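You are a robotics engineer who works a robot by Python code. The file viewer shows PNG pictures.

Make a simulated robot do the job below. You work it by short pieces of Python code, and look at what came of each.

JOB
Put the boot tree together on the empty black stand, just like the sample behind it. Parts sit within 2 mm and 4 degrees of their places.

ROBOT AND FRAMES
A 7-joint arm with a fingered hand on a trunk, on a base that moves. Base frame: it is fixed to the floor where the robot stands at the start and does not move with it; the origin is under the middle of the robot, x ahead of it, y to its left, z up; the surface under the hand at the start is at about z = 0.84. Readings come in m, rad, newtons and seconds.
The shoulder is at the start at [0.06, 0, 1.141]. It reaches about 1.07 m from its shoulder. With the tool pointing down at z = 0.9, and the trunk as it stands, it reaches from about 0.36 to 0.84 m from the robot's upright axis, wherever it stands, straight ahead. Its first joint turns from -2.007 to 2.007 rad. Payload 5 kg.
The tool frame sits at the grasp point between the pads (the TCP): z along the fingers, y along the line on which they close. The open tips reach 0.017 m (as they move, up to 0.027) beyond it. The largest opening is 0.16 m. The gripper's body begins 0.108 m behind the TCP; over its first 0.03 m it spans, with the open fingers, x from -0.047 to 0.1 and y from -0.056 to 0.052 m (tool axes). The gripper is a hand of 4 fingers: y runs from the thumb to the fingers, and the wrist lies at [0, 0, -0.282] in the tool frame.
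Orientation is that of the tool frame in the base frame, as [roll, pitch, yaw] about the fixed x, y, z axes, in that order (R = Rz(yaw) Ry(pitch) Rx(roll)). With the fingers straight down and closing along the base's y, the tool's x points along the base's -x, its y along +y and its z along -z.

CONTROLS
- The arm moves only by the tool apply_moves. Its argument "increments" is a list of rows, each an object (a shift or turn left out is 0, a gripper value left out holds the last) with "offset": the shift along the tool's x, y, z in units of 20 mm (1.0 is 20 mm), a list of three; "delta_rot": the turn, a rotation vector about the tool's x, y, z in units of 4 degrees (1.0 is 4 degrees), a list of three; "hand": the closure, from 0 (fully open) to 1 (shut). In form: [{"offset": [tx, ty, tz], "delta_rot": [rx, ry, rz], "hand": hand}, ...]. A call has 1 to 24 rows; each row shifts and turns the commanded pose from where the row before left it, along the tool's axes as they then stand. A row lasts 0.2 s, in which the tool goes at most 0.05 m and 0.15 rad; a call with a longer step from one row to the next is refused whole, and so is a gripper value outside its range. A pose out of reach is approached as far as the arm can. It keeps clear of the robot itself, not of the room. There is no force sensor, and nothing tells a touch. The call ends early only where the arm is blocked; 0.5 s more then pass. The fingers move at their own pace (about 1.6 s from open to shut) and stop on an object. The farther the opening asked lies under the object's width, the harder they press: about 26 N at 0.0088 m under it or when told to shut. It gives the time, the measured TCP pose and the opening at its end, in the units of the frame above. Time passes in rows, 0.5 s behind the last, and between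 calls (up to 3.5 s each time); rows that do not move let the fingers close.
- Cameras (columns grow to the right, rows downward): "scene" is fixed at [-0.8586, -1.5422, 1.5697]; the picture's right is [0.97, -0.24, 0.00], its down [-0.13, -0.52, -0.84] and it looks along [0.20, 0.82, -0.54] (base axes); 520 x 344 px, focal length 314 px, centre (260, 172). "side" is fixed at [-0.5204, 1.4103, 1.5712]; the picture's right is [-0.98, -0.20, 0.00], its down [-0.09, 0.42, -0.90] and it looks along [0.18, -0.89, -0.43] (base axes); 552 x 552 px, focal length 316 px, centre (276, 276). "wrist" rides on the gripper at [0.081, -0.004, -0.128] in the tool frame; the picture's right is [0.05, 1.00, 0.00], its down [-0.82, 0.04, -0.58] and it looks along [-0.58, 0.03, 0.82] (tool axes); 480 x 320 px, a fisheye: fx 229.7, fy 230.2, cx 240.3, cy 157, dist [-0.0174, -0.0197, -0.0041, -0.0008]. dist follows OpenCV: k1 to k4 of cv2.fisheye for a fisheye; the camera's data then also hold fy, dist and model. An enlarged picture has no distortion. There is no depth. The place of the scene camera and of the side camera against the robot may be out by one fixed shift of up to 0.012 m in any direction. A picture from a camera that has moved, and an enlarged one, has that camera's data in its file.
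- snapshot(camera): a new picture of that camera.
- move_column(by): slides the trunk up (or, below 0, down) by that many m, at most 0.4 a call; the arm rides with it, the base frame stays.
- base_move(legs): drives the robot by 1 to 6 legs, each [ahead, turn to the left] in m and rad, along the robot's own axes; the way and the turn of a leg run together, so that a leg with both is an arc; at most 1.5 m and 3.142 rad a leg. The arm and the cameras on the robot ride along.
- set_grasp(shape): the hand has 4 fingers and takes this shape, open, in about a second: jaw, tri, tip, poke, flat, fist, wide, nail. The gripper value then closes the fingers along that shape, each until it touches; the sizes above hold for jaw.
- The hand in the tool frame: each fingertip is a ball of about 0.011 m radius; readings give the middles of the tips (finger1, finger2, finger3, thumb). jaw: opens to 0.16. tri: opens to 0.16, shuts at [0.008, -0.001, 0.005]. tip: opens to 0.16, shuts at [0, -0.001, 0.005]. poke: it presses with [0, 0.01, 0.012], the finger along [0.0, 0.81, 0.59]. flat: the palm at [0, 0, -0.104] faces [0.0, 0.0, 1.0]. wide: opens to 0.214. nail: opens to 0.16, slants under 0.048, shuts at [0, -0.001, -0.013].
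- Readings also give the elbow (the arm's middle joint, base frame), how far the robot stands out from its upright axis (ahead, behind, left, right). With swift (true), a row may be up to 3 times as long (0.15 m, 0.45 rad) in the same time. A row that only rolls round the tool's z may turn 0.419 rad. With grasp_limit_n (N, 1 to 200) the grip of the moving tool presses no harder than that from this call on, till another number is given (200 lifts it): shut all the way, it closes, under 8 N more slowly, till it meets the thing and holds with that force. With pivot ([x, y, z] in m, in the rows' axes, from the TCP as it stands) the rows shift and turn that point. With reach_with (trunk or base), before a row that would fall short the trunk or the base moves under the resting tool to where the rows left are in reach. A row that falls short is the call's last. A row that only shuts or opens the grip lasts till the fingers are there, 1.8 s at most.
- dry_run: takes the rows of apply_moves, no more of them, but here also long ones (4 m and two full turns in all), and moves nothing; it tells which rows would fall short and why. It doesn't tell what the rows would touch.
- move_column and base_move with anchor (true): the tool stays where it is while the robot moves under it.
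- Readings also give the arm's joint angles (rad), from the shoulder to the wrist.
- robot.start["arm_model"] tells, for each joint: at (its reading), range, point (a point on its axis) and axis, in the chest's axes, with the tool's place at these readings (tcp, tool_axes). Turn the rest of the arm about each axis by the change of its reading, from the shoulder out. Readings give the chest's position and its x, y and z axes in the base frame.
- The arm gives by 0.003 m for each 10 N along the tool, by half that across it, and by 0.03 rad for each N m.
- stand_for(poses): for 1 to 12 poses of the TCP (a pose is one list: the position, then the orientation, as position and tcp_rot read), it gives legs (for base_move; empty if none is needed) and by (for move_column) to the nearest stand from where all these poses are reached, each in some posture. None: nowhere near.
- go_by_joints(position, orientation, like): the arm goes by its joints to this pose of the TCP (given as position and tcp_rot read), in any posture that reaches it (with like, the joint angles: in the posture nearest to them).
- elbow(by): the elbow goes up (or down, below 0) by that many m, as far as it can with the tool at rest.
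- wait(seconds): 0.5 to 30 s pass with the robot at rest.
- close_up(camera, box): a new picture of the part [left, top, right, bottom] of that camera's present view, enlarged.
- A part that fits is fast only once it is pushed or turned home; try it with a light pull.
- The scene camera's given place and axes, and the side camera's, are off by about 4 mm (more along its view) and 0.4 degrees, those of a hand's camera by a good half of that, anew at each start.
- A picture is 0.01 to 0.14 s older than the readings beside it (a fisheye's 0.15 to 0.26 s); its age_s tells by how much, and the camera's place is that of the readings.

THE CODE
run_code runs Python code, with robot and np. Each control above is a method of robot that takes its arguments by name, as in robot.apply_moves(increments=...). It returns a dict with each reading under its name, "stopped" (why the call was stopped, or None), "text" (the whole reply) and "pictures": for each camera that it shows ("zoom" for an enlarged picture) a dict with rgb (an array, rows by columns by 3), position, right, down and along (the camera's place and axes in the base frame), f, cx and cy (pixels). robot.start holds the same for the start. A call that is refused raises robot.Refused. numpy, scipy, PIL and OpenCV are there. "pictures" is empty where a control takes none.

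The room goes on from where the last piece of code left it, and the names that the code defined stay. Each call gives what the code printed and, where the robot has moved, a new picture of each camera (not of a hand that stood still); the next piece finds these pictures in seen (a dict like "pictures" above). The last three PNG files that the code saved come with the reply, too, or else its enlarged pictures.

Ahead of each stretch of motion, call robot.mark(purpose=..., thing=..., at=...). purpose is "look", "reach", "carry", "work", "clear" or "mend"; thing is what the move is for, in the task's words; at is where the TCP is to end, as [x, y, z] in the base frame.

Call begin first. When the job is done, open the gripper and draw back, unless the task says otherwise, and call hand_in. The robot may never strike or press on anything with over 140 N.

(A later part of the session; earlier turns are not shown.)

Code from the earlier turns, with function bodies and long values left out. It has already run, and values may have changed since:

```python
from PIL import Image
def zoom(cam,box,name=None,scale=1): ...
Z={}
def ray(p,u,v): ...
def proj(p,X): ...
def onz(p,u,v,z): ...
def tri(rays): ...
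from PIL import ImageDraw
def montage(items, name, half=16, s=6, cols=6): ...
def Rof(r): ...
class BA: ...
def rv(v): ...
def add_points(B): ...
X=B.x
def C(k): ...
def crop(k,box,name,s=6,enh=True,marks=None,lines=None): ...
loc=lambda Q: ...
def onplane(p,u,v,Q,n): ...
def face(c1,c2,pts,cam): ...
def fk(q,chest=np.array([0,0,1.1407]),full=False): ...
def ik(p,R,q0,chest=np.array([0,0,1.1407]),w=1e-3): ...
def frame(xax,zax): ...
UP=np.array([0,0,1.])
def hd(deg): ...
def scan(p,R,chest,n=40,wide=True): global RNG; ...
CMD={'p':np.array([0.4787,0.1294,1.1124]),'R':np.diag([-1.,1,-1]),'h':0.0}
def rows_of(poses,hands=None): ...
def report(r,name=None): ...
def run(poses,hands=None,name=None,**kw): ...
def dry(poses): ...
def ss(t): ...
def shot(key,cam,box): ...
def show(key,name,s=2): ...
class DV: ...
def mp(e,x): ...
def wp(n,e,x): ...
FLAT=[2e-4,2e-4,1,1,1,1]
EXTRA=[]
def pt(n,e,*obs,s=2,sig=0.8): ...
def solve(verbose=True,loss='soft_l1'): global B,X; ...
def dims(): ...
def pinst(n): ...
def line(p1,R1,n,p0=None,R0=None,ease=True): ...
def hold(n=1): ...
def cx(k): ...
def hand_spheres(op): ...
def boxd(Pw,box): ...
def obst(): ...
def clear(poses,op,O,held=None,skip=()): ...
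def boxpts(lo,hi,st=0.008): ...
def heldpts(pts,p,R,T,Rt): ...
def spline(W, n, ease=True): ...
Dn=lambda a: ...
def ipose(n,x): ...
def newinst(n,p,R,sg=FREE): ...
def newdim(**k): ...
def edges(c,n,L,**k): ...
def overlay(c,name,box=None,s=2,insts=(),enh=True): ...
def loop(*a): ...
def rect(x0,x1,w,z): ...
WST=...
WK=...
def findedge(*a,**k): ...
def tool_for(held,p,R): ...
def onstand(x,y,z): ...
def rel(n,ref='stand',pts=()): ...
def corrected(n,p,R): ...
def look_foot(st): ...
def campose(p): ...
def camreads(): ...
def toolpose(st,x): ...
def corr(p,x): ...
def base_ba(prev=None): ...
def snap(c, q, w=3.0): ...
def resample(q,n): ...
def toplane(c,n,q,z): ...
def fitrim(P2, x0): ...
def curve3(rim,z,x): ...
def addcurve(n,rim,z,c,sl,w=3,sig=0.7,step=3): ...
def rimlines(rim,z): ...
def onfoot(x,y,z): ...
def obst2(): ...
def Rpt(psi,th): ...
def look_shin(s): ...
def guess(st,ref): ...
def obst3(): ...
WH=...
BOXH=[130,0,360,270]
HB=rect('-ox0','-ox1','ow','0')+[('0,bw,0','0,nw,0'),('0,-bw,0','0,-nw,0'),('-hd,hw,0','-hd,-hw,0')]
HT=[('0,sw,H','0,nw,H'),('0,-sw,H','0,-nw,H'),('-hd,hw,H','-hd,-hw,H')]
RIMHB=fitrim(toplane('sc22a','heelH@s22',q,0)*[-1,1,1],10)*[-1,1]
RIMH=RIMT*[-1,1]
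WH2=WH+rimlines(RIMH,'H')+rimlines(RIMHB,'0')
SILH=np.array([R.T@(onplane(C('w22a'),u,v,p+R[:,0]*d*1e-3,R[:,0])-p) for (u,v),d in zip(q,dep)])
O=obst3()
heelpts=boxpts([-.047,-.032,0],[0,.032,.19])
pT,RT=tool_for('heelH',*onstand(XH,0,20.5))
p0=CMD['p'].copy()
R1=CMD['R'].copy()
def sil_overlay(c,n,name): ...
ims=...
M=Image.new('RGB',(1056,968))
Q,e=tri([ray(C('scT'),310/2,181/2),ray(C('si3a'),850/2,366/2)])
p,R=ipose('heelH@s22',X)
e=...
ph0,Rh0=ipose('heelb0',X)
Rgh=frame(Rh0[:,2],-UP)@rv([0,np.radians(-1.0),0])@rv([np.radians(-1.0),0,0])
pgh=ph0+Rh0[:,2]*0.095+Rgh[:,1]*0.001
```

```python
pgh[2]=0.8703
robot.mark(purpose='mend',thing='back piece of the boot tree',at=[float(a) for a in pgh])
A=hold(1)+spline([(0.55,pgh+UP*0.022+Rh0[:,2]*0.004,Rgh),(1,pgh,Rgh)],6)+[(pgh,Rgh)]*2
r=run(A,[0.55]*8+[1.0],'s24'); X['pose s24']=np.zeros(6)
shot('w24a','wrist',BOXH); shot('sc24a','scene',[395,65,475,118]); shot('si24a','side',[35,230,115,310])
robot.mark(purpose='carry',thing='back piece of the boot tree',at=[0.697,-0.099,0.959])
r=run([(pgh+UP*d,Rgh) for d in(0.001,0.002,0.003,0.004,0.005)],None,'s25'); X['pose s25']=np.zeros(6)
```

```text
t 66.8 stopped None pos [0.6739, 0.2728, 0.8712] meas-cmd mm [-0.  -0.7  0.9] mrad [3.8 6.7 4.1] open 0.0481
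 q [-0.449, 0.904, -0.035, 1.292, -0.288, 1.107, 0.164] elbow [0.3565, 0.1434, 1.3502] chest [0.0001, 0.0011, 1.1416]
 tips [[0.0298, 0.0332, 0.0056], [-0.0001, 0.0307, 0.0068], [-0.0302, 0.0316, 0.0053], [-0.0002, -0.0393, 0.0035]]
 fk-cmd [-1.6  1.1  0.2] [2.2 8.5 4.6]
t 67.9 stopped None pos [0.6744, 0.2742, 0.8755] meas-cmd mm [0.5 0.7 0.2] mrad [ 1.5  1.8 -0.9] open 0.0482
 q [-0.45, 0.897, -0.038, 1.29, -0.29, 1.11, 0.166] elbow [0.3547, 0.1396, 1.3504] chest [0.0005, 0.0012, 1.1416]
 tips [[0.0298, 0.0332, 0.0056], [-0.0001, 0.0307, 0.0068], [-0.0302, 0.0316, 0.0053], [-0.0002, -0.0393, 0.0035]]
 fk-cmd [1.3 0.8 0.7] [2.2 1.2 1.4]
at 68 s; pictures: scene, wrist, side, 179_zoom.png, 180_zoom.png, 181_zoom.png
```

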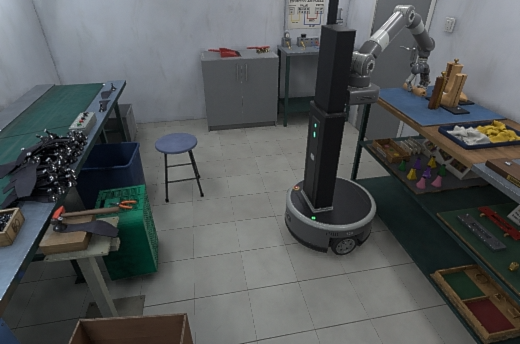

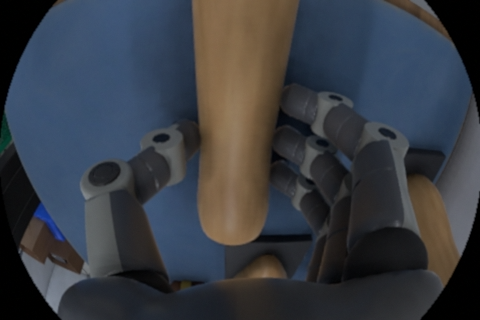

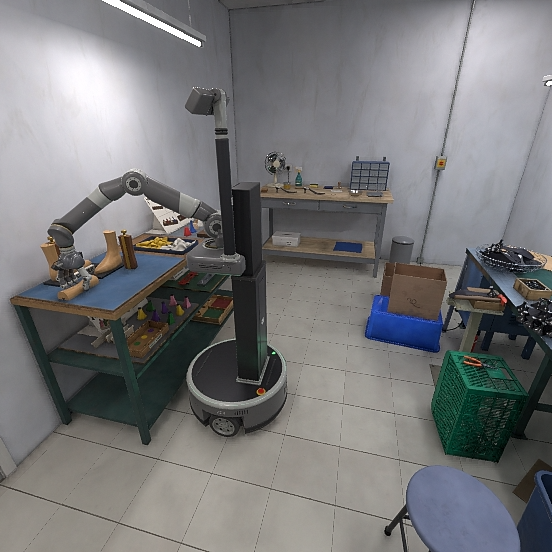

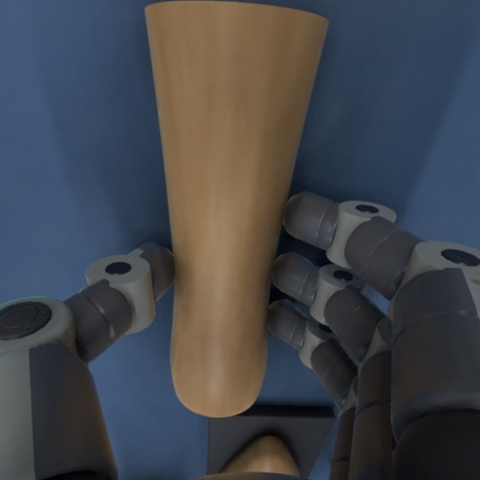

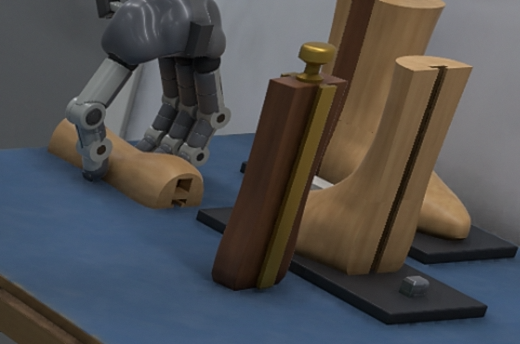

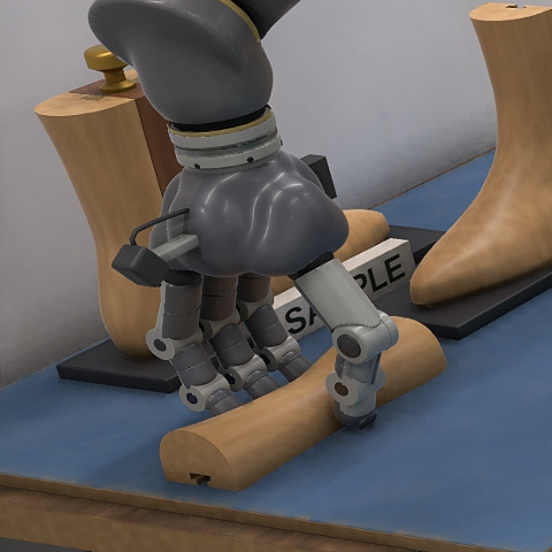

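```python
shot('w25a','wrist',BOXH); shot('sc25a','scene',[395,65,475,118]); shot('si25a','side',[35,230,115,310])
M=Image.new('RGB',(1100,1100)); M.paste(crop('w24a',(110,30,385,430),None,2),(0,0)); M.paste(crop('w25a',(110,30,385,430),None,2),(550,0)); M.crop((0,0,1100,800)).save('a.png')
overlay('sc25a','b.png',(20,90,240,240),5,insts=[('heelb0',WH[:2])]); overlay('si25a','c.png',(140,300,470,520),3.3,insts=[('heelb0',WH[:2])])
```

```text
at 68 s; pictures: a.png, b.png, c.png
```

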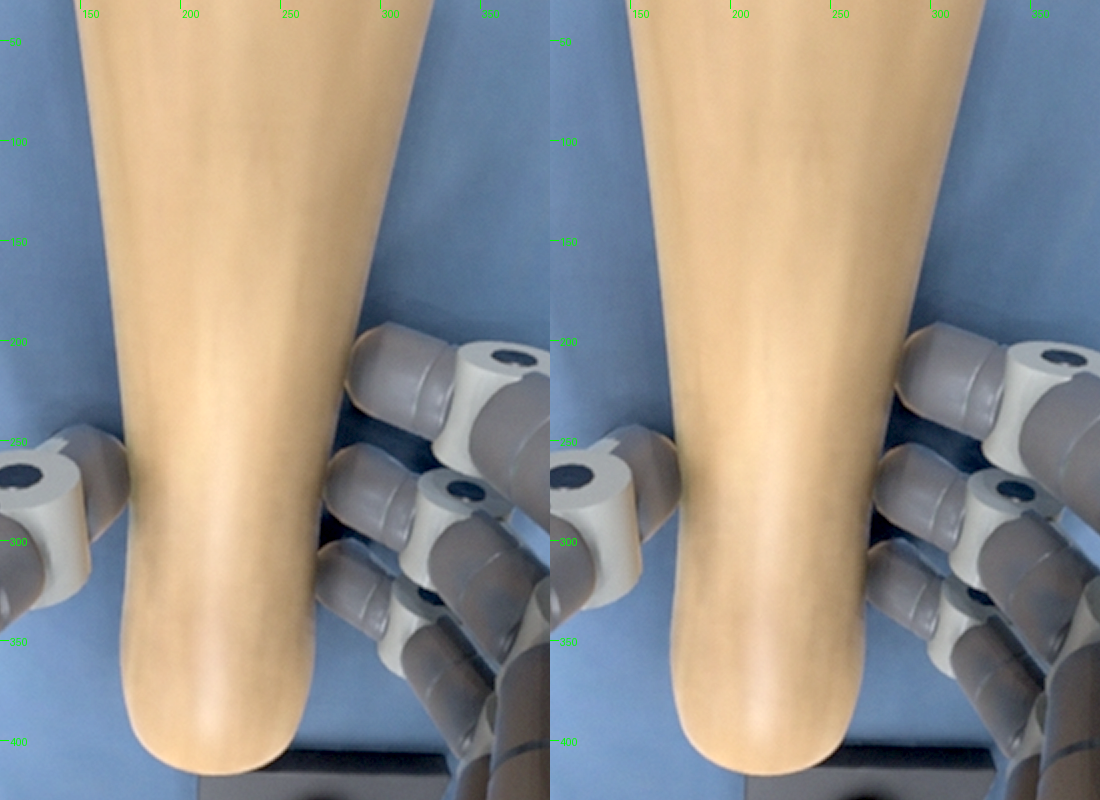

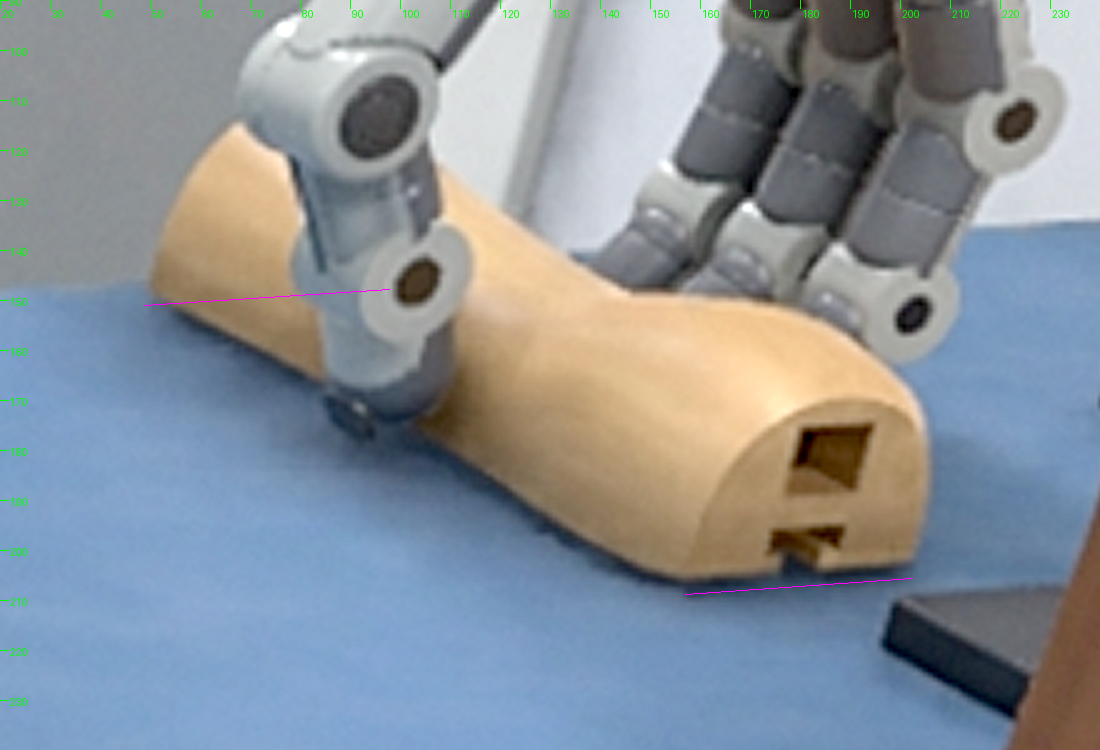

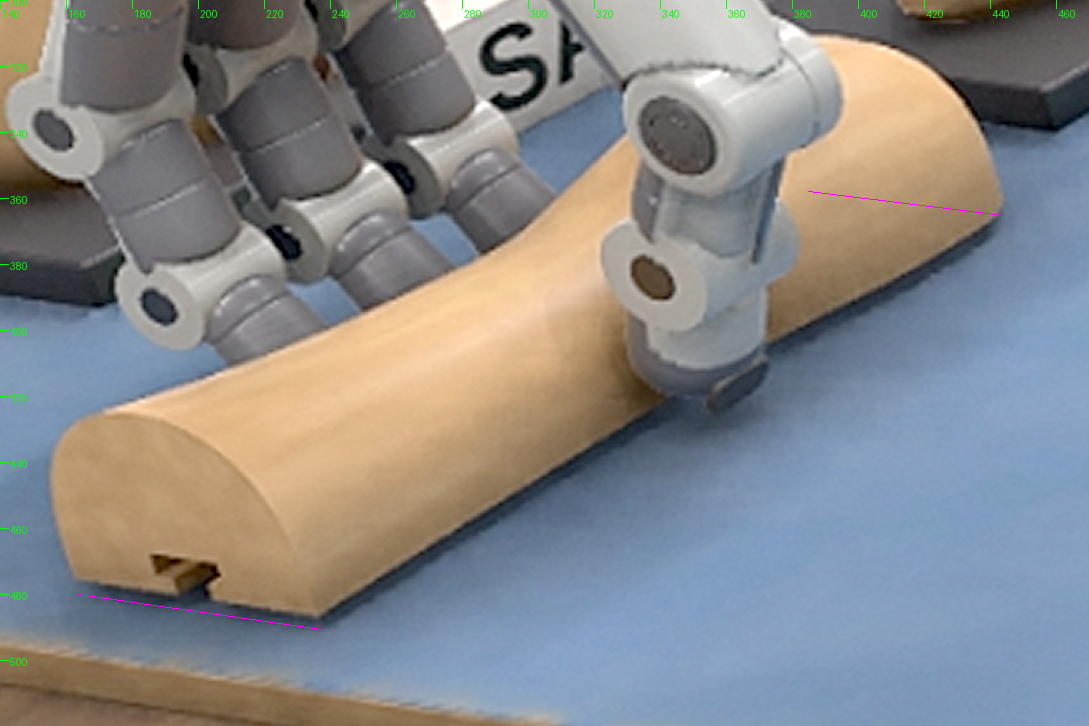

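```python
r=robot.wait(seconds=3); print(r['opening'],r['fingertips'])
shot('w25c','wrist',BOXH); shot('w25b','wrist',[170,0,320,100]); shot('sc25b','scene',[395,65,475,118]); shot('si25b','side',[35,230,115,310])
T,R=toolpose('s25',{}); a,A_=ipose('heelb0',X); newinst('heelH2',R.T@(a+UP*0.004-T),R.T@A_)
for e,u,v in [('-hd,-hw,H',185.5,467.5),('-hd,hw,H',205.7,470.5),('0,-sw,H',162.5,475.3),('0,sw,H',236,486.5)]: pt('heelH2@s25',e,('si25a',u,v),s=1)
for e,u,v in [('-ox1,ow,0',180.7,175.2),('-ox1,-ow,0',195,174.6),('-ox0,-ow,0',191,187.7),('-ox0,ow,0',177,188.7)]: pt('heelH2@s25',e,('sc25a',u,v),s=1)
solve(False)
edges('sc25b','heelH2@s25',HB[:3]+HB[4:],w=2,add=False); edges('si25b','heelH2@s25',HT,w=2,add=False)
edges('sc25a','heelH2@s25',HB[:3]+HB[4:],w=2,sig=0.4); edges('si25a','heelH2@s25',HT,w=2,sig=0.4)
def addsil(n,c,w=3,sig=0.8,add=True):
    p,R=ipose(n,X); Q=snap(c,proj(C(c),p+SILH@R.T),w)[::3]
    def f(x):
        p,R=ipose(n,x); q=proj(corr(Z[c],x),p+SILH@R.T); a=q[:-1]; d=q[1:]-a; L2=(d*d).sum(1)
        t=np.clip(((Q[:,None]-a)*d).sum(2)/L2,0,1); e=Q[:,None]-a-t[...,None]*d; j=np.argmin((e*e).sum(2),1); e=e[np.arange(len(Q)),j]
        return (e[:,0]*d[j,1]-e[:,1]*d[j,0])/np.sqrt(L2[j])/sig
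    lab=f'sil {n} {c}'; print(lab,(f(X)*sig).round(1))
    if add: EXTRA[:]=[e for e in EXTRA if e[0]!=lab]; EXTRA.append((lab,f))
addsil('heelH2@s25','w25a',add=False); addsil('heelH2@s25','w25c',add=False)
sil_overlay('w25c','heelH2@s25','a.png'); overlay('w25b','b.png',insts=[('heelH2@s25',WH2)])
```

```text
0.0482 [[0.0298, 0.0332, 0.0056], [-0.0001, 0.0307, 0.0068], [-0.0302, 0.0316, 0.0053], [-0.0002, -0.0393, 0.0035]]
sc25b heelH2@s25 [(-0.1, 0.4, 0.05), (0.4, -0.0, 0.1), (0.2, -0.1, 0.03), (0.7, -0.2, 0.01), (-0.8, 0.1, 0.02), (0.5, -0.0, 0.05)]
si25b heelH2@s25 [(-0.9, 0.2, 0.03), (0.9, 0.1, 0.02), (-0.7, 0.3, 0.09)]
sc25a heelH2@s25 [(-0.0, 0.5, 0.08), (0.2, 0.0, 0.04), (0.1, -0.1, 0.03), (0.5, -0.0, 0.06), (-0.6, -0.0, 0.05), (0.3, -0.2, 0.01)]
si25a heelH2@s25 [(-0.5, 0.2, 0.03), (0.4, 0.2, 0.03), (-0.1, 0.3, 0.09)]
sil heelH2@s25 w25a [-1.4 -2.2 -1.5 -0.  -1.7 -1.3 -1.  -1.5 -1.9 -2.5 -2.8 -1.   0.6  0.6  1.3  2.1  0.7 -2.1]
sil heelH2@s25 w25c [-1.4 -2.2 -1.5 -0.2 -1.7 -1.3 -1.1 -1.6 -1.9 -2.5 -2.8 -1.   0.6  0.7  1.2  2.1 -1.5 -2.3]
at 71 s; pictures: scene, wrist, side, a.png, b.png
```

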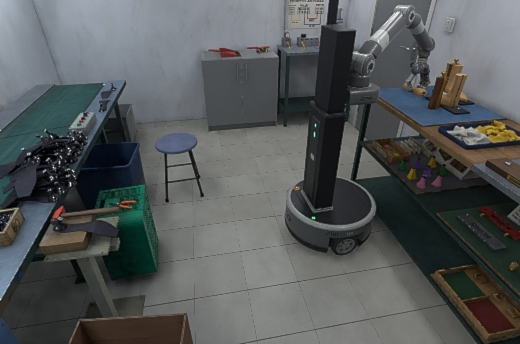

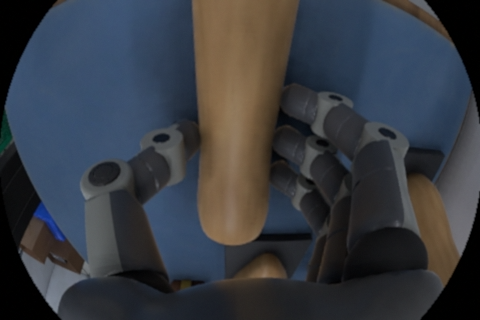

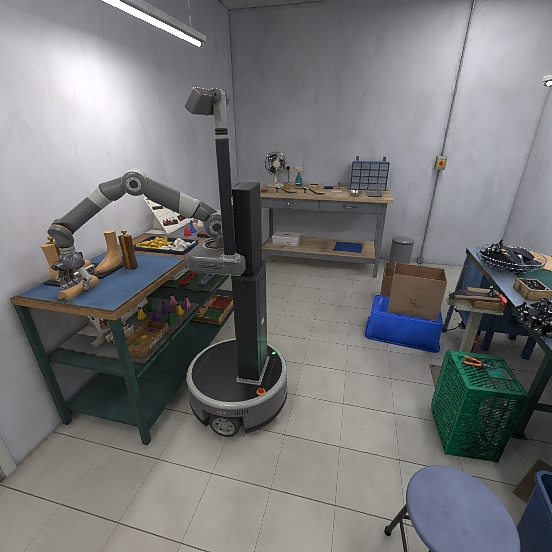

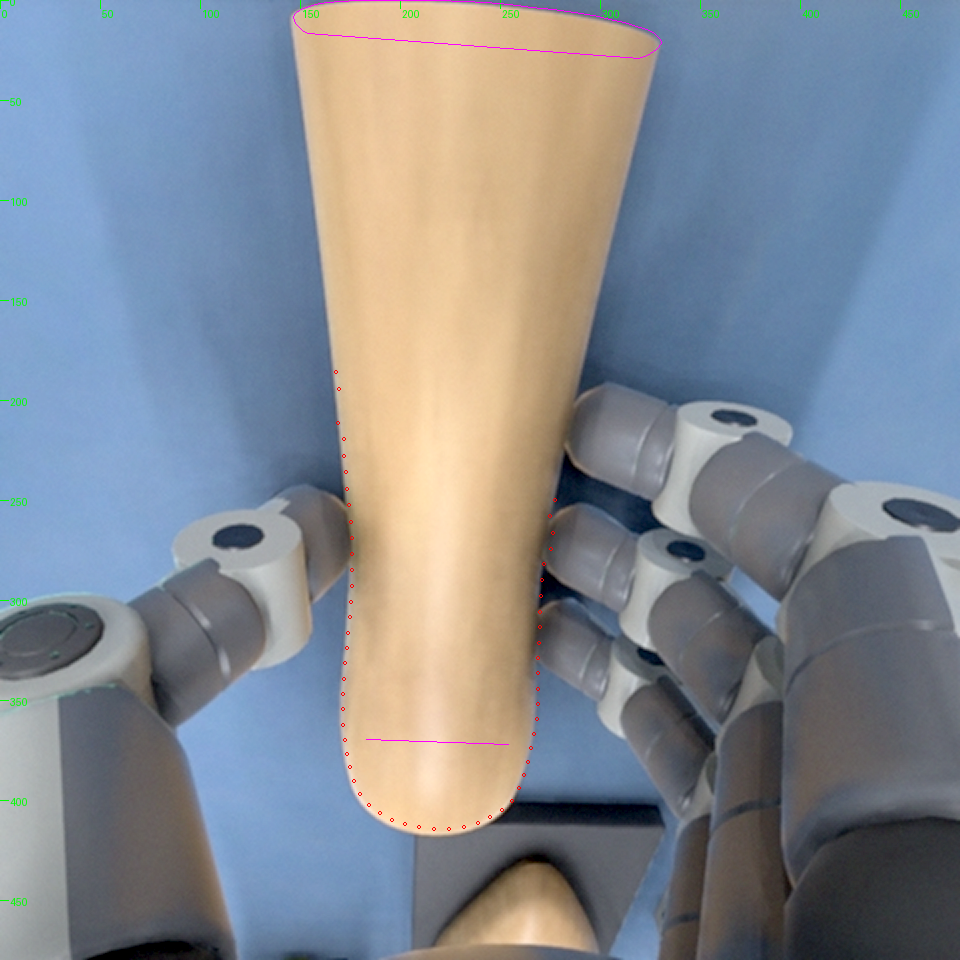

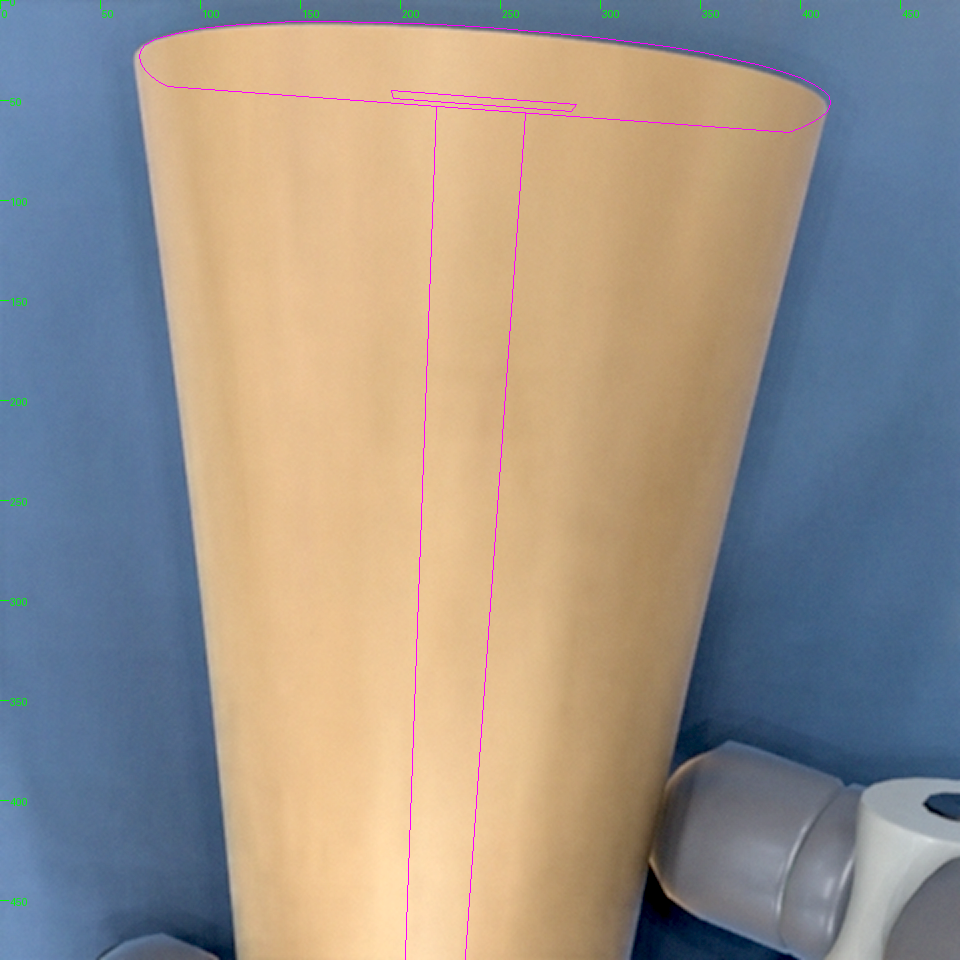

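```python
newdim(hb1=31,hb2=27.5)
HSY=[('-14,hb1,22','-14,hb1,38'),('-14,-hb1,22','-14,-hb1,38'),('-10,hb2-0.4,135','-10,hb2+0.4,155'),('-10,-hb2+0.4,135','-10,-hb2-0.4,155')]
edges('w25c','heelH2@s25',HSY,w=3,sig=0.6)
addcurve('heelH2@s25',RIMH,'H','w25b',slice(14,67),w=4,sig=1.2); solve(); pinst('heelH2')
p,R=ipose('heelH2@s25',X); q=snap('w25c',resample(np.array([(333,380),(345,480),(350,600),(342,700),(345,760),(372,815),(435,836),(500,815),(530,760),(538,690),(540,610)])/2,60),3)
dep=np.interp(q[:,1],[190,300,370,405,418],[-10,-10,-16,-32,-46])
SILH=np.array([R.T@(onplane(C('w25c'),u,v,p+R[:,0]*d*1e-3,R[:,0])-p) for (u,v),d in zip(q,dep)])
HH=heldpts(heelpts,*ipose('heelH2',X),np.zeros(3),np.eye(3))
XH=(X['D px0'][0]+X['D px1'][0]+X['D ox0'][0]+X['D ox1'][0])/2; print('XH',XH)
pT,RT=tool_for('heelH2',*onstand(XH,0,20.5)); print(pT,RT)
O['tray']=[(np.zeros(3),np.eye(3),[0.39,-0.52,0.84],[0.76,-0.26,0.885])]
R1=CMD['R'].copy()
A1=spline([(0.14,CMD['p']+[0,0,0.035],R1),(0.38,[0.68,0.25,1.025],R1),(0.6,[0.69,0.15,1.112],Rpt(87,-2)),(0.8,[0.695,0.025,1.125],Rpt(87,-18)),(1,[0.695,-0.08,1.10],Rpt(87,-48))],22,ease=False)
sv=dict(CMD); CMD['p'],CMD['R']=A1[-1]
A2=spline([(0.35,[0.695,-0.117,1.06],Rpt(87,-77)),(0.6,pT+[0,-0.01,0.036],RT),(0.85,pT+[0,-0.002,0.007],RT),(1,pT,RT)],13,ease=False); CMD.update(sv)
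clear(A1+A2+[(pT-UP*0.022,RT)],0.05,O,HH)
rows=rows_of(A1+A2); print([(round(float(np.linalg.norm(a['offset'])*20)),round(float(np.linalg.norm(a['delta_rot'])*np.radians(4)),2)) for a in rows])
print(robot.dry_run(increments=rows_of(A1[1::2]+A2[::2]+[(pT-UP*0.024,RT)]))['text'])
```

```text
w25c heelH2@s25 [(-0.7, 1.1, 0.05), (-1.5, -1.4, 0.07), (-1.0, -0.3, 0.03), (-0.5, 0.4, 0.03)]
curve heelH2@s25 H w25b 14 18 [ 2.3  3.2  3.2  3.   2.8  2.5  2.3  2.1  1.9  1.7  1.5  1.3  1.1  1.   0.7  0.5  0.  -0.8]
cost 199.14571506298313 n 1223 vars 313
  big prior pose s2 [-0.5  0.3 -1.1 -0.5 -0.5  3.4]
  big stand sL,sW,0 sc1 [ 1.1 -2.7]
  big heel0 0,sw,H w3 [-2.8 -0.6]
  big stand px0+cs,-pw+cs,ph sc1 [2.9 0.3]
  big curve heelH@s22 H w22b 14 3.11574334911671
heelH2 [-0.0942 -0.0042  0.0208] x [ 0.0148 -0.0107  0.9998] z [ 0.9999  0.0081 -0.0147] hdg x -35.82 z 0.46 sd [6.2 2.1 1.9 0.3 0.3 0.6]
XH -80.03557951814764
[ 0.6985 -0.0987  0.9785] [[-0.0072  0.9982  0.0594]
 [ 0.0152 -0.0592  0.9981]
 [ 0.9999  0.0081 -0.0147]]
hand-key 57@20; hand-stand 52@35; hand-pegs 46@35; hand-tray 12@35; hand-table 9@0; hand-foot 32@35; hand-shinS 28@20; held-key 50@16; held-stand -1@35; held-pegs -4@35; held-table 8@0; held-foot 29@34; held-shinS 21@19
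[(9, 0.0), (11, 0.0), (13, 0.0), (17, 0.0), (21, 0.0), (24, 0.0), (25, 0.0), (24, 0.0), (23, 0.01), (28, 0.01), (31, 0.01), (31, 0.01), (28, 0.01), (26, 0.05), (29, 0.06), (30, 0.06), (29, 0.06), (27, 0.09), (25, 0.12), (25, 0.12), (24, 0.12), (24, 0.12), (15, 0.11), (14, 0.11), (12, 0.11), (11, 0.11), (11, 0.09), (15, 0.07), (16, 0.07), (13, 0.05), (11, 0.0), (10, 0.0), (7, 0.0), (5, 0.0), (3, 0.0)]
every row is in reach
fingertips at the last pose, as now bent (base frame): [[0.732, -0.094, 0.985], [0.73, -0.095, 0.955], [0.731, -0.095, 0.925], [0.66, -0.092, 0.954]]
at 71 s; pictures: scene, wrist, side
```

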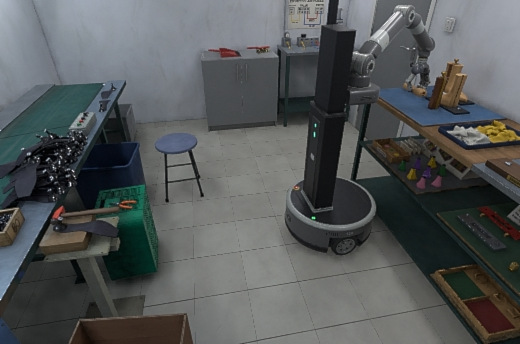

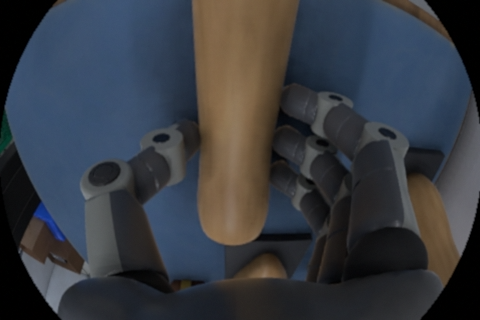

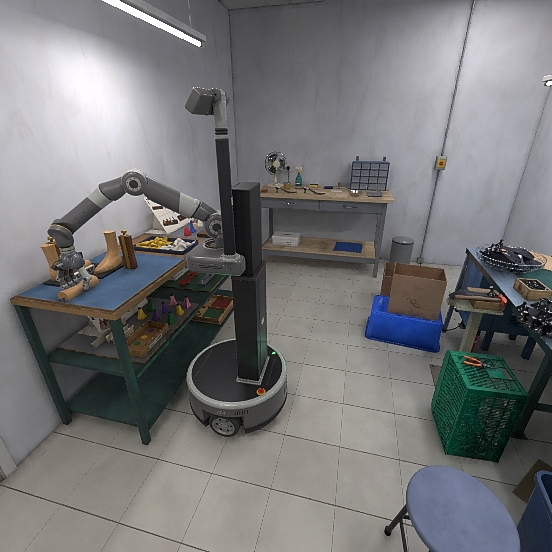

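```python
robot.mark(purpose='carry',thing='back piece of the boot tree',at=[float(a) for a in pT-UP*0.0205])
r=run(A1[:4],None,'s26'); X['pose s26']=np.zeros(6)
shot('w26a','wrist',BOXH)
p,R=ipose('heelH2@s26',X); q0=proj(C('w26a'),p+SILH@R.T); q1=snap('w26a',q0,3)
from scipy.spatial import cKDTree
dev=np.median(cKDTree(resample(q0,1500)).query(q1)[0]); print('outline shift px',dev,len(q1),r['opening'])
if dev<1.0 and r['opening']>0.0465:
    r=run(A1[4:]+A2[:6],None,'s27'); X['pose s27']=np.zeros(6); shot('w27a','wrist',BOXH); sil_overlay('w27a','heelH2@s27','a.png')
else: sil_overlay('w26a','heelH2@s26','a.png')
```

```text
t 72.2 stopped None pos [0.6751, 0.2723, 0.9268] meas-cmd mm [ 0.9 -0.3  0.8] mrad [ 1.5  1.8 -0.9] open 0.0482
 q [-0.452, 0.827, -0.044, 1.279, -0.319, 1.21, 0.129] elbow [0.3427, 0.1334, 1.3757] chest [0.0006, 0.0014, 1.1416]
 tips [[0.0298, 0.0332, 0.0056], [-0.0001, 0.0307, 0.0068], [-0.0302, 0.0316, 0.0053], [-0.0002, -0.0393, 0.0035]]
 fk-cmd [0.3 0.6 0.8] [2.3 2.6 1. ]
outline shift px 0.1472703170378228 58 0.0482
t 77.5 stopped None pos [0.6953, -0.1163, 1.039] meas-cmd mm [-1.2 -1.9 -1. ] mrad [-0.4  1.4 -1. ] open 0.0481
 q [0.709, 1.23, 0.332, 0.895, 0.089, 2.281, -1.4] elbow [0.3567, -0.2325, 1.2334] chest [0.0002, 0.001, 1.1416]
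 tips [[0.0298, 0.0332, 0.0056], [-0.0001, 0.0307, 0.0068], [-0.0298, 0.0313, 0.0056], [-0.0002, -0.0393, 0.0035]]
 fk-cmd [-0.1  0.4  0.5] [ 1.7 -1.  -1.9]
at 77 s; pictures: scene, wrist, side, a.png
```

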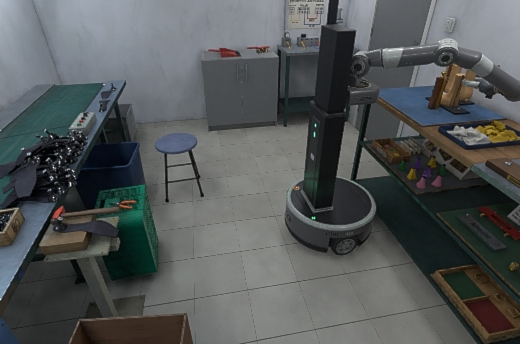

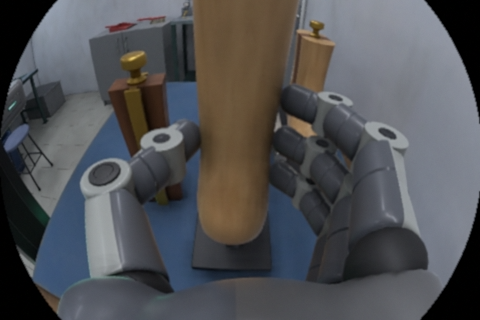

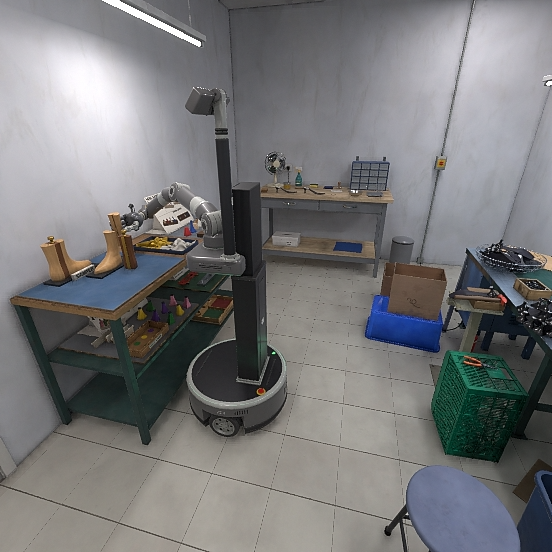

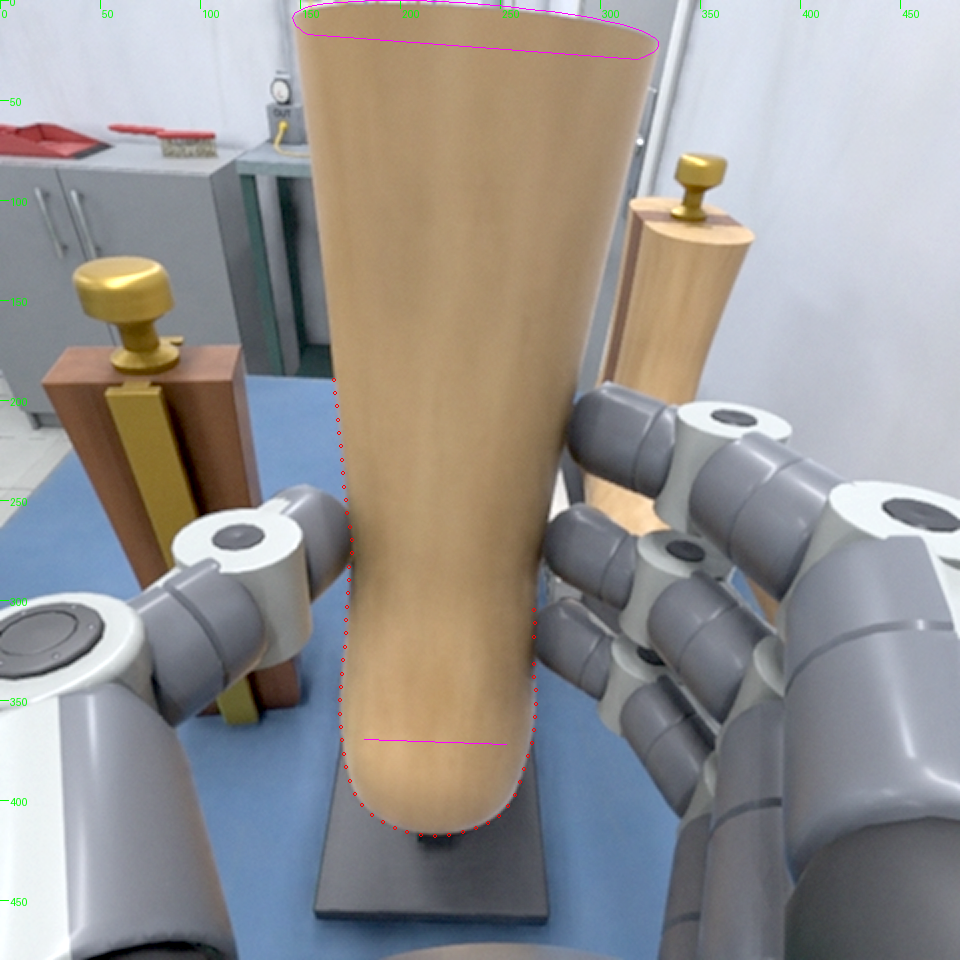

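```python
shot('w27k','wrist',[100,40,190,130]); shot('w27s','wrist',[182,205,282,285])
r=run(A2[6:],None,'s28'); X['pose s28']=np.zeros(6)
```

```text
t 79.3 stopped None pos [0.699, -0.0984, 0.9781] meas-cmd mm [ 0.5  0.3 -0.4] mrad [ 1.1 -1.9  1. ] open 0.0481
 q [0.702, 1.395, 0.377, 0.831, 0.098, 2.29, -1.463] elbow [0.3649, -0.2369, 1.1723] chest [0.0005, 0.0008, 1.1416]
 tips [[0.0298, 0.0332, 0.0056], [-0.0001, 0.0307, 0.0068], [-0.0298, 0.0313, 0.0056], [-0.0002, -0.0393, 0.0035]]
 fk-cmd [0.8 1.  1.1] [ 1.5 -3.4 -1.1]
at 79 s; pictures: scene, wrist, side, 200_zoom.png, 201_zoom.png
```

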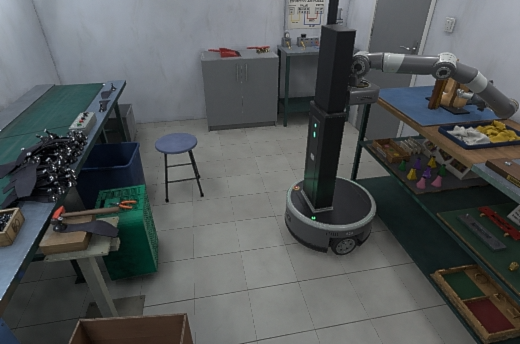

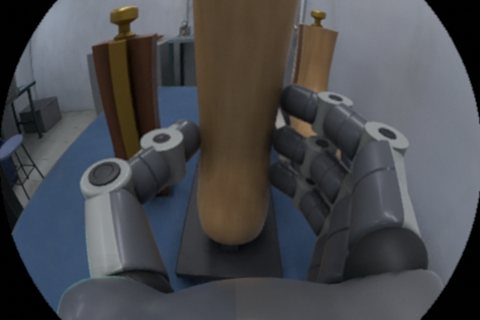

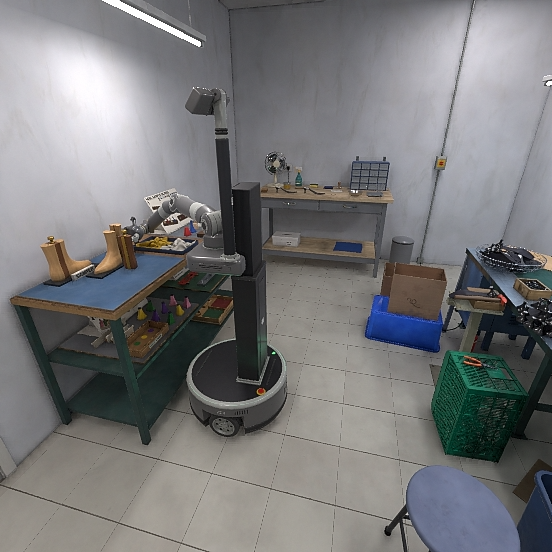

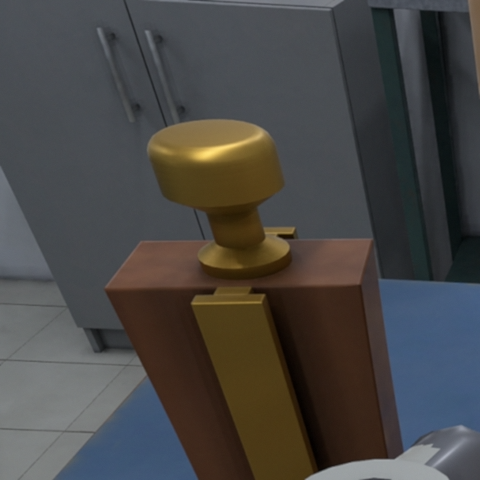

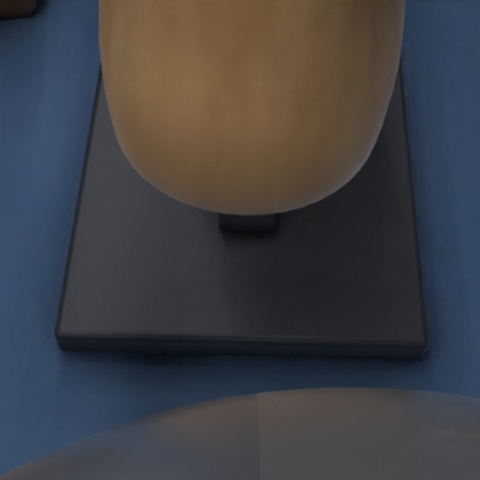

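```python
def look_heel(s):
    shot(f'w{s}a','wrist',BOXH); shot(f'w{s}b','wrist',[170,0,320,100]); shot(f'w{s}s','wrist',[175,190,295,290]); shot(f'w{s}k','wrist',[95,0,205,110]); shot(f'sc{s}a','scene',[420,64,507,122]); shot(f'si{s}a','side',[85,205,165,285])
look_heel(28)
I_=[('heelH2@s28',WH2[:2]+rimlines(RIMH,'H')+rimlines(RIMHB,'0')),('stand',WST),('key0',WK)]
overlay('w28s','a.png',insts=I_); overlay('sc28a','b.png',(140,20,380,330),3.4,insts=I_); overlay('si28a','c.png',(100,100,400,450),3,insts=I_)
```

```text
at 79 s; pictures: a.png, b.png, c.png
```

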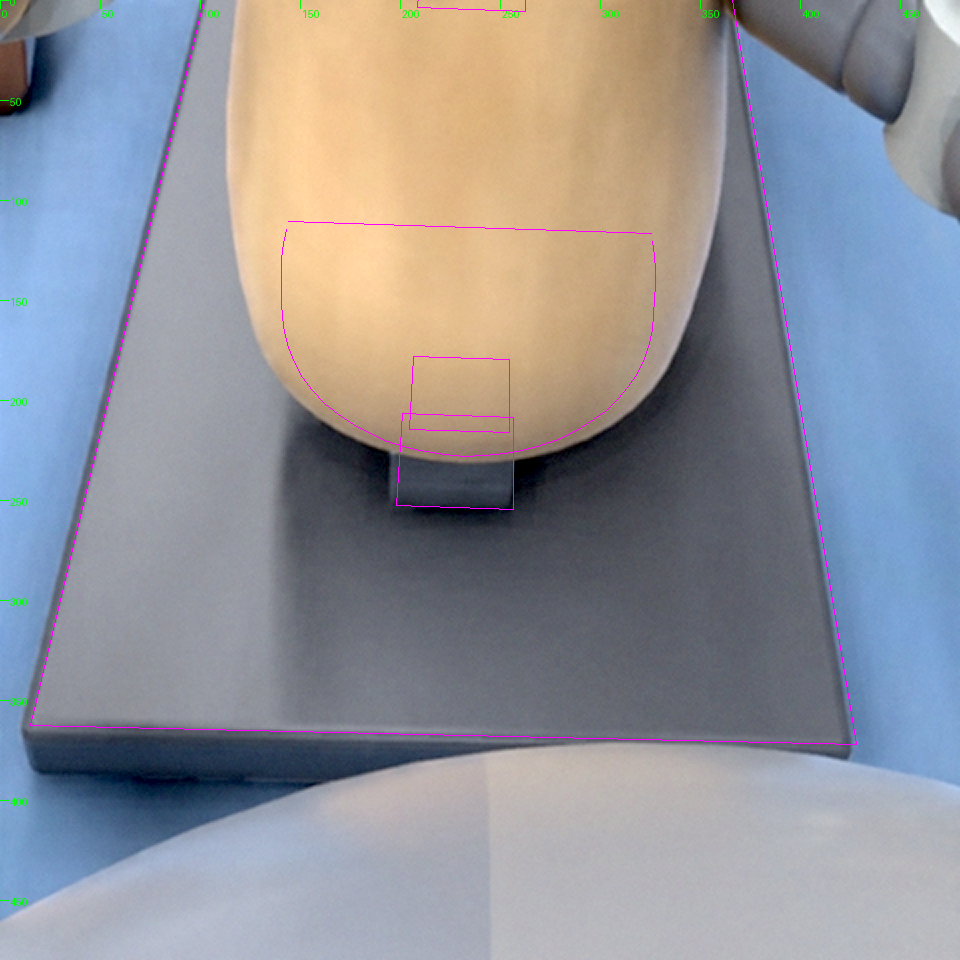

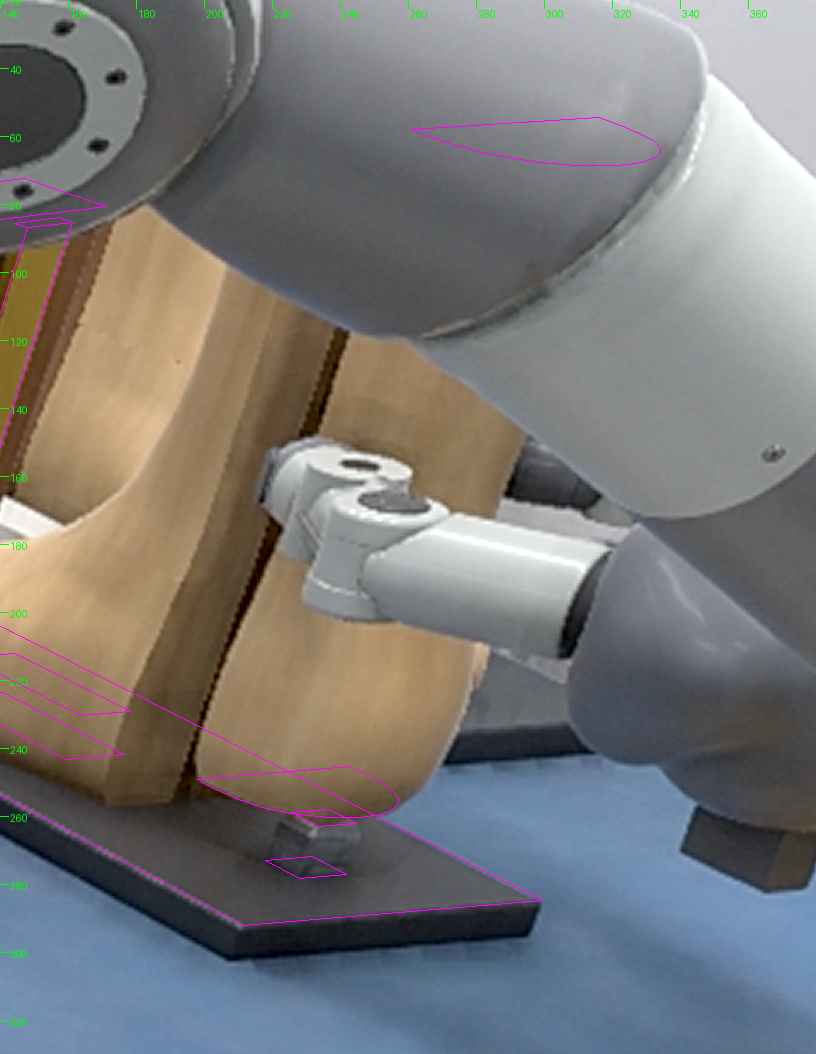

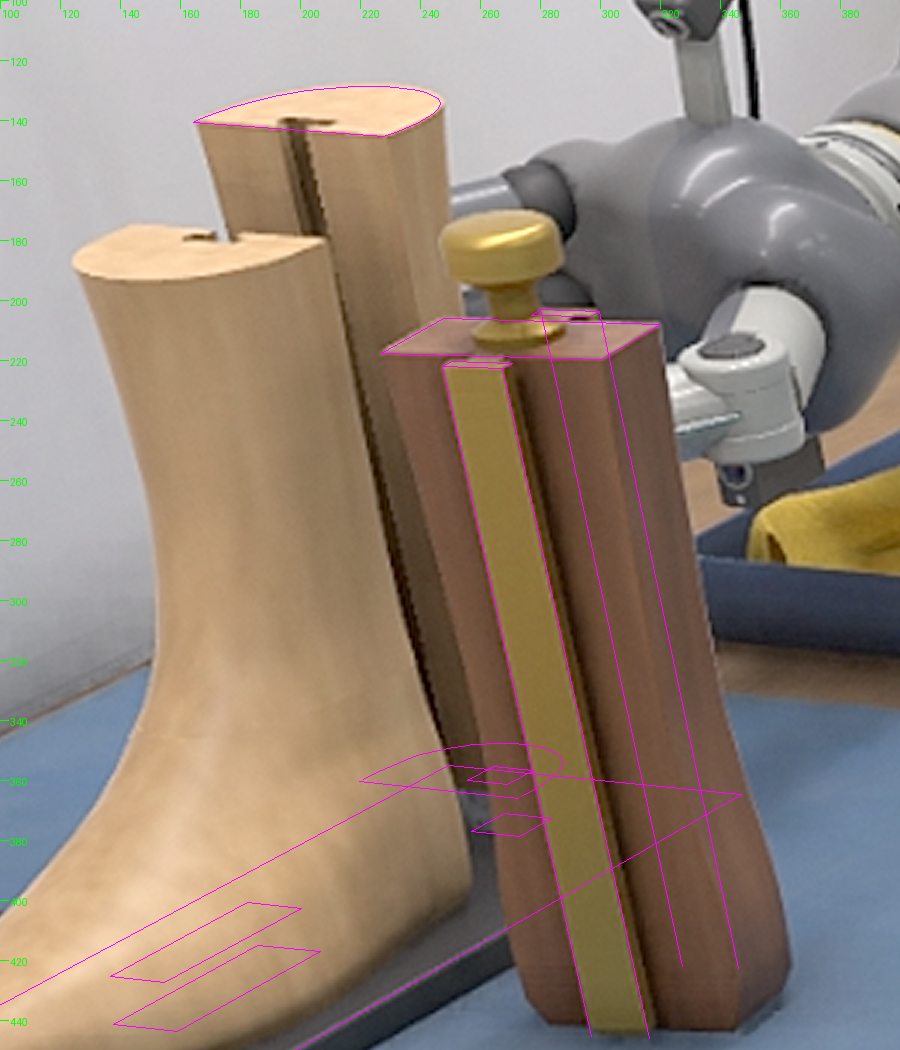

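```python
newinst('heelH3',*ipose('heelH2',X),[.008]*3+[.0006]*3)
pt('stand','px0,pw,0',('w28s',390,503),sig=1.5); pt('stand','px0,-pw,0',('w28s',511,508),sig=1.5)
for e,u,v in [('-kt,sw,H',106,288.5),('-kt,-sw,H',361,285.5),('kt,-sw,H',372,239),('kt,sw,H',139.5,241),('-kt-rd1,rw,H',191.5,304),('-kt-rd1,-rw,H',264,303)]: pt('key0',e,('w27k',u,v),s=1,sig=1.5)
HV=[('0,sw,H','0,nw,H'),('0,-sw,H','0,-nw,H'),('0,nw,H','0,nw,H-28'),('0,-nw,H','0,-nw,H-28')]
STE=[('-sL,sW2,-1','-70,sW2,-1',0.05,0.95),('-sL,-sW2,-1','-75,-sW2,-1',0.05,0.95)]
def fit_heel(s,n='heelH3'):
    m=f'{n}@s{s}'
    edges(f'w{s}s','stand',STE,w=5,sig=0.8); edges(f'w{s}k','key0',[('-kt,sw,H','-kt,12,H'),('-kt,-sw,H','-kt,-12,H'),('-kt-rd1,rw,H','-kt-rd1,rw,H-50'),('-kt-rd1,-rw,H','-kt-rd1,-rw,H-50')],w=5,sig=0.8)
    addsil(m,f'w{s}a'); addcurve(m,RIMH,'H',f'w{s}b',slice(14,67),w=4,sig=1.2); edges(f'w{s}a',m,HSY[:3],w=3,sig=0.6)
    edges(f'si{s}a',m,HV[:3],w=2,sig=0.4); addcurve(m,RIMH,'H',f'si{s}a',slice(5,70),w=2,sig=0.6); addcurve(m,RIMHB,'0',f'sc{s}a',slice(48,76),w=2,sig=0.8)
fit_heel(28); solve(); rel('heelH3@s28',pts=['-23.2,0,0']); dims()
I_=[('heelH3@s28',WH2[:2]+rimlines(RIMH,'H')+rimlines(RIMHB,'0')+rect('-ox0','-ox1','ow','0')),('stand',WST),('key0',WK)]
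overlay('w28s','a.png',insts=I_); overlay('sc28a','b.png',(170,200,310,310),7,insts=I_); overlay('w28k','c.png',insts=I_)
```

```text
w28s stand [(-3.2, 1.4, 0.05), (-2.1, 0.9, 0.09)]
w28k key0 [(1.4, 0.0, 0.05), (-1.5, 0.0, 0.06), (-2.5, 0.6, 0.02), (-2.2, 0.4, 0.04)]
sil heelH3@s28 w28a [ 0.5  1.   0.8  0.6  0.4 -0.2  0.  -0.  -0.1  0.1  0.5  0.4  0.5  0.5  0.9  0.2  0.4 -0.1  2.3]
curve heelH3@s28 H w28b 14 18 [1.4 2.  2.4 2.5 2.5 2.4 2.5 2.4 2.4 2.3 2.3 2.3 2.2 2.2 2.2 2.3 2.2 1.9]
w28a heelH3@s28 [(0.0, 1.2, 0.08), (-0.0, -1.2, 0.04), (0.5, -0.3, 0.04)]
si28a heelH3@s28 [(0.5, 0.5, 0.18), (-0.4, 0.1, 0.01), (-0.9, -0.1, 0.1)]
curve heelH3@s28 H si28a 5 22 [0.2 0.3 0.4 0.4 0.5 0.6 0.5 0.8 0.7 0.8 0.9 1.1 0.7 0.9 0.9 1.  0.9 0.2 0.1 0.2 0.1 0. ]
curve heelH3@s28 0 sc28a 48 8 [ 1.8 -0.2 -0.1 -0.  -0.2 -0.1  0.  -0.1]
cost 220.10026689609407 n 1354 vars 337
  big prior pose s2 [-0.5  0.3 -1.1 -0.5 -0.4  3.4]
  big stand sL,sW,0 sc1 [ 0.8 -2.6]
  big heel0 0,sw,H w3 [-2.9 -0.5]
  big stand px0+cs,-pw+cs,ph sc1 [2.8 0.5]
  big curve heelH@s22 H w22b 14 3.1360371577326625
  big sil heelH3@s28 w28a 2.6285959843384665
heelH3@s28 in stand mm [-80.4   -1.14  20.36] deg [-0.14 -0.06  0.05] [array([-103.6 ,   -1.16,   20.34])]
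sL=139.0(0.2), sW=49.1(0.2), sT=11.7(0.3), lx0=-12.4(0.4), lx1=42.3(0.4), lw=9.9(0.1), lh=13.3(0.3), c=1.4(0.1), px0=-110.4(0.4), px1=-96.6(0.4), pw=7.9(0.1), ph=15.3(0.4), fh=70.1(0.1), fw=27.1(0.1), fb=25.6(0.7), nw=4.3(0.1), nd=3.7(0.1), hw=8.3(0.1), hd=8.8(0.1), tx0=15.8(0.2), tx1=33.9(0.1), tw=9.0(0.0), th=12.8(0.1), H=190.0(0.2), sw=29.8(0.1), mx0=16.2(0.2), mx1=34.2(0.2), mw=9.1(0.1), bw=25.8(0.6), ox0=16.5(0.4), ox1=29.9(0.2), ow=8.0(0.1), kt=14.7(0.1), rw=8.1(0.1), rn=4.0(0.3), rd0=4.6(0.3), rd1=9.0(0.2), kx=-64.7(0.3), cz=3.0(0.1), cs=1.4(0.1), toex=171.4(0.5), toez=16.2(2.8), sW2=49.6(0.1), hb1=30.8(0.2), hb2=27.6(0.1)
at 79 s; pictures: a.png, b.png, c.png
```

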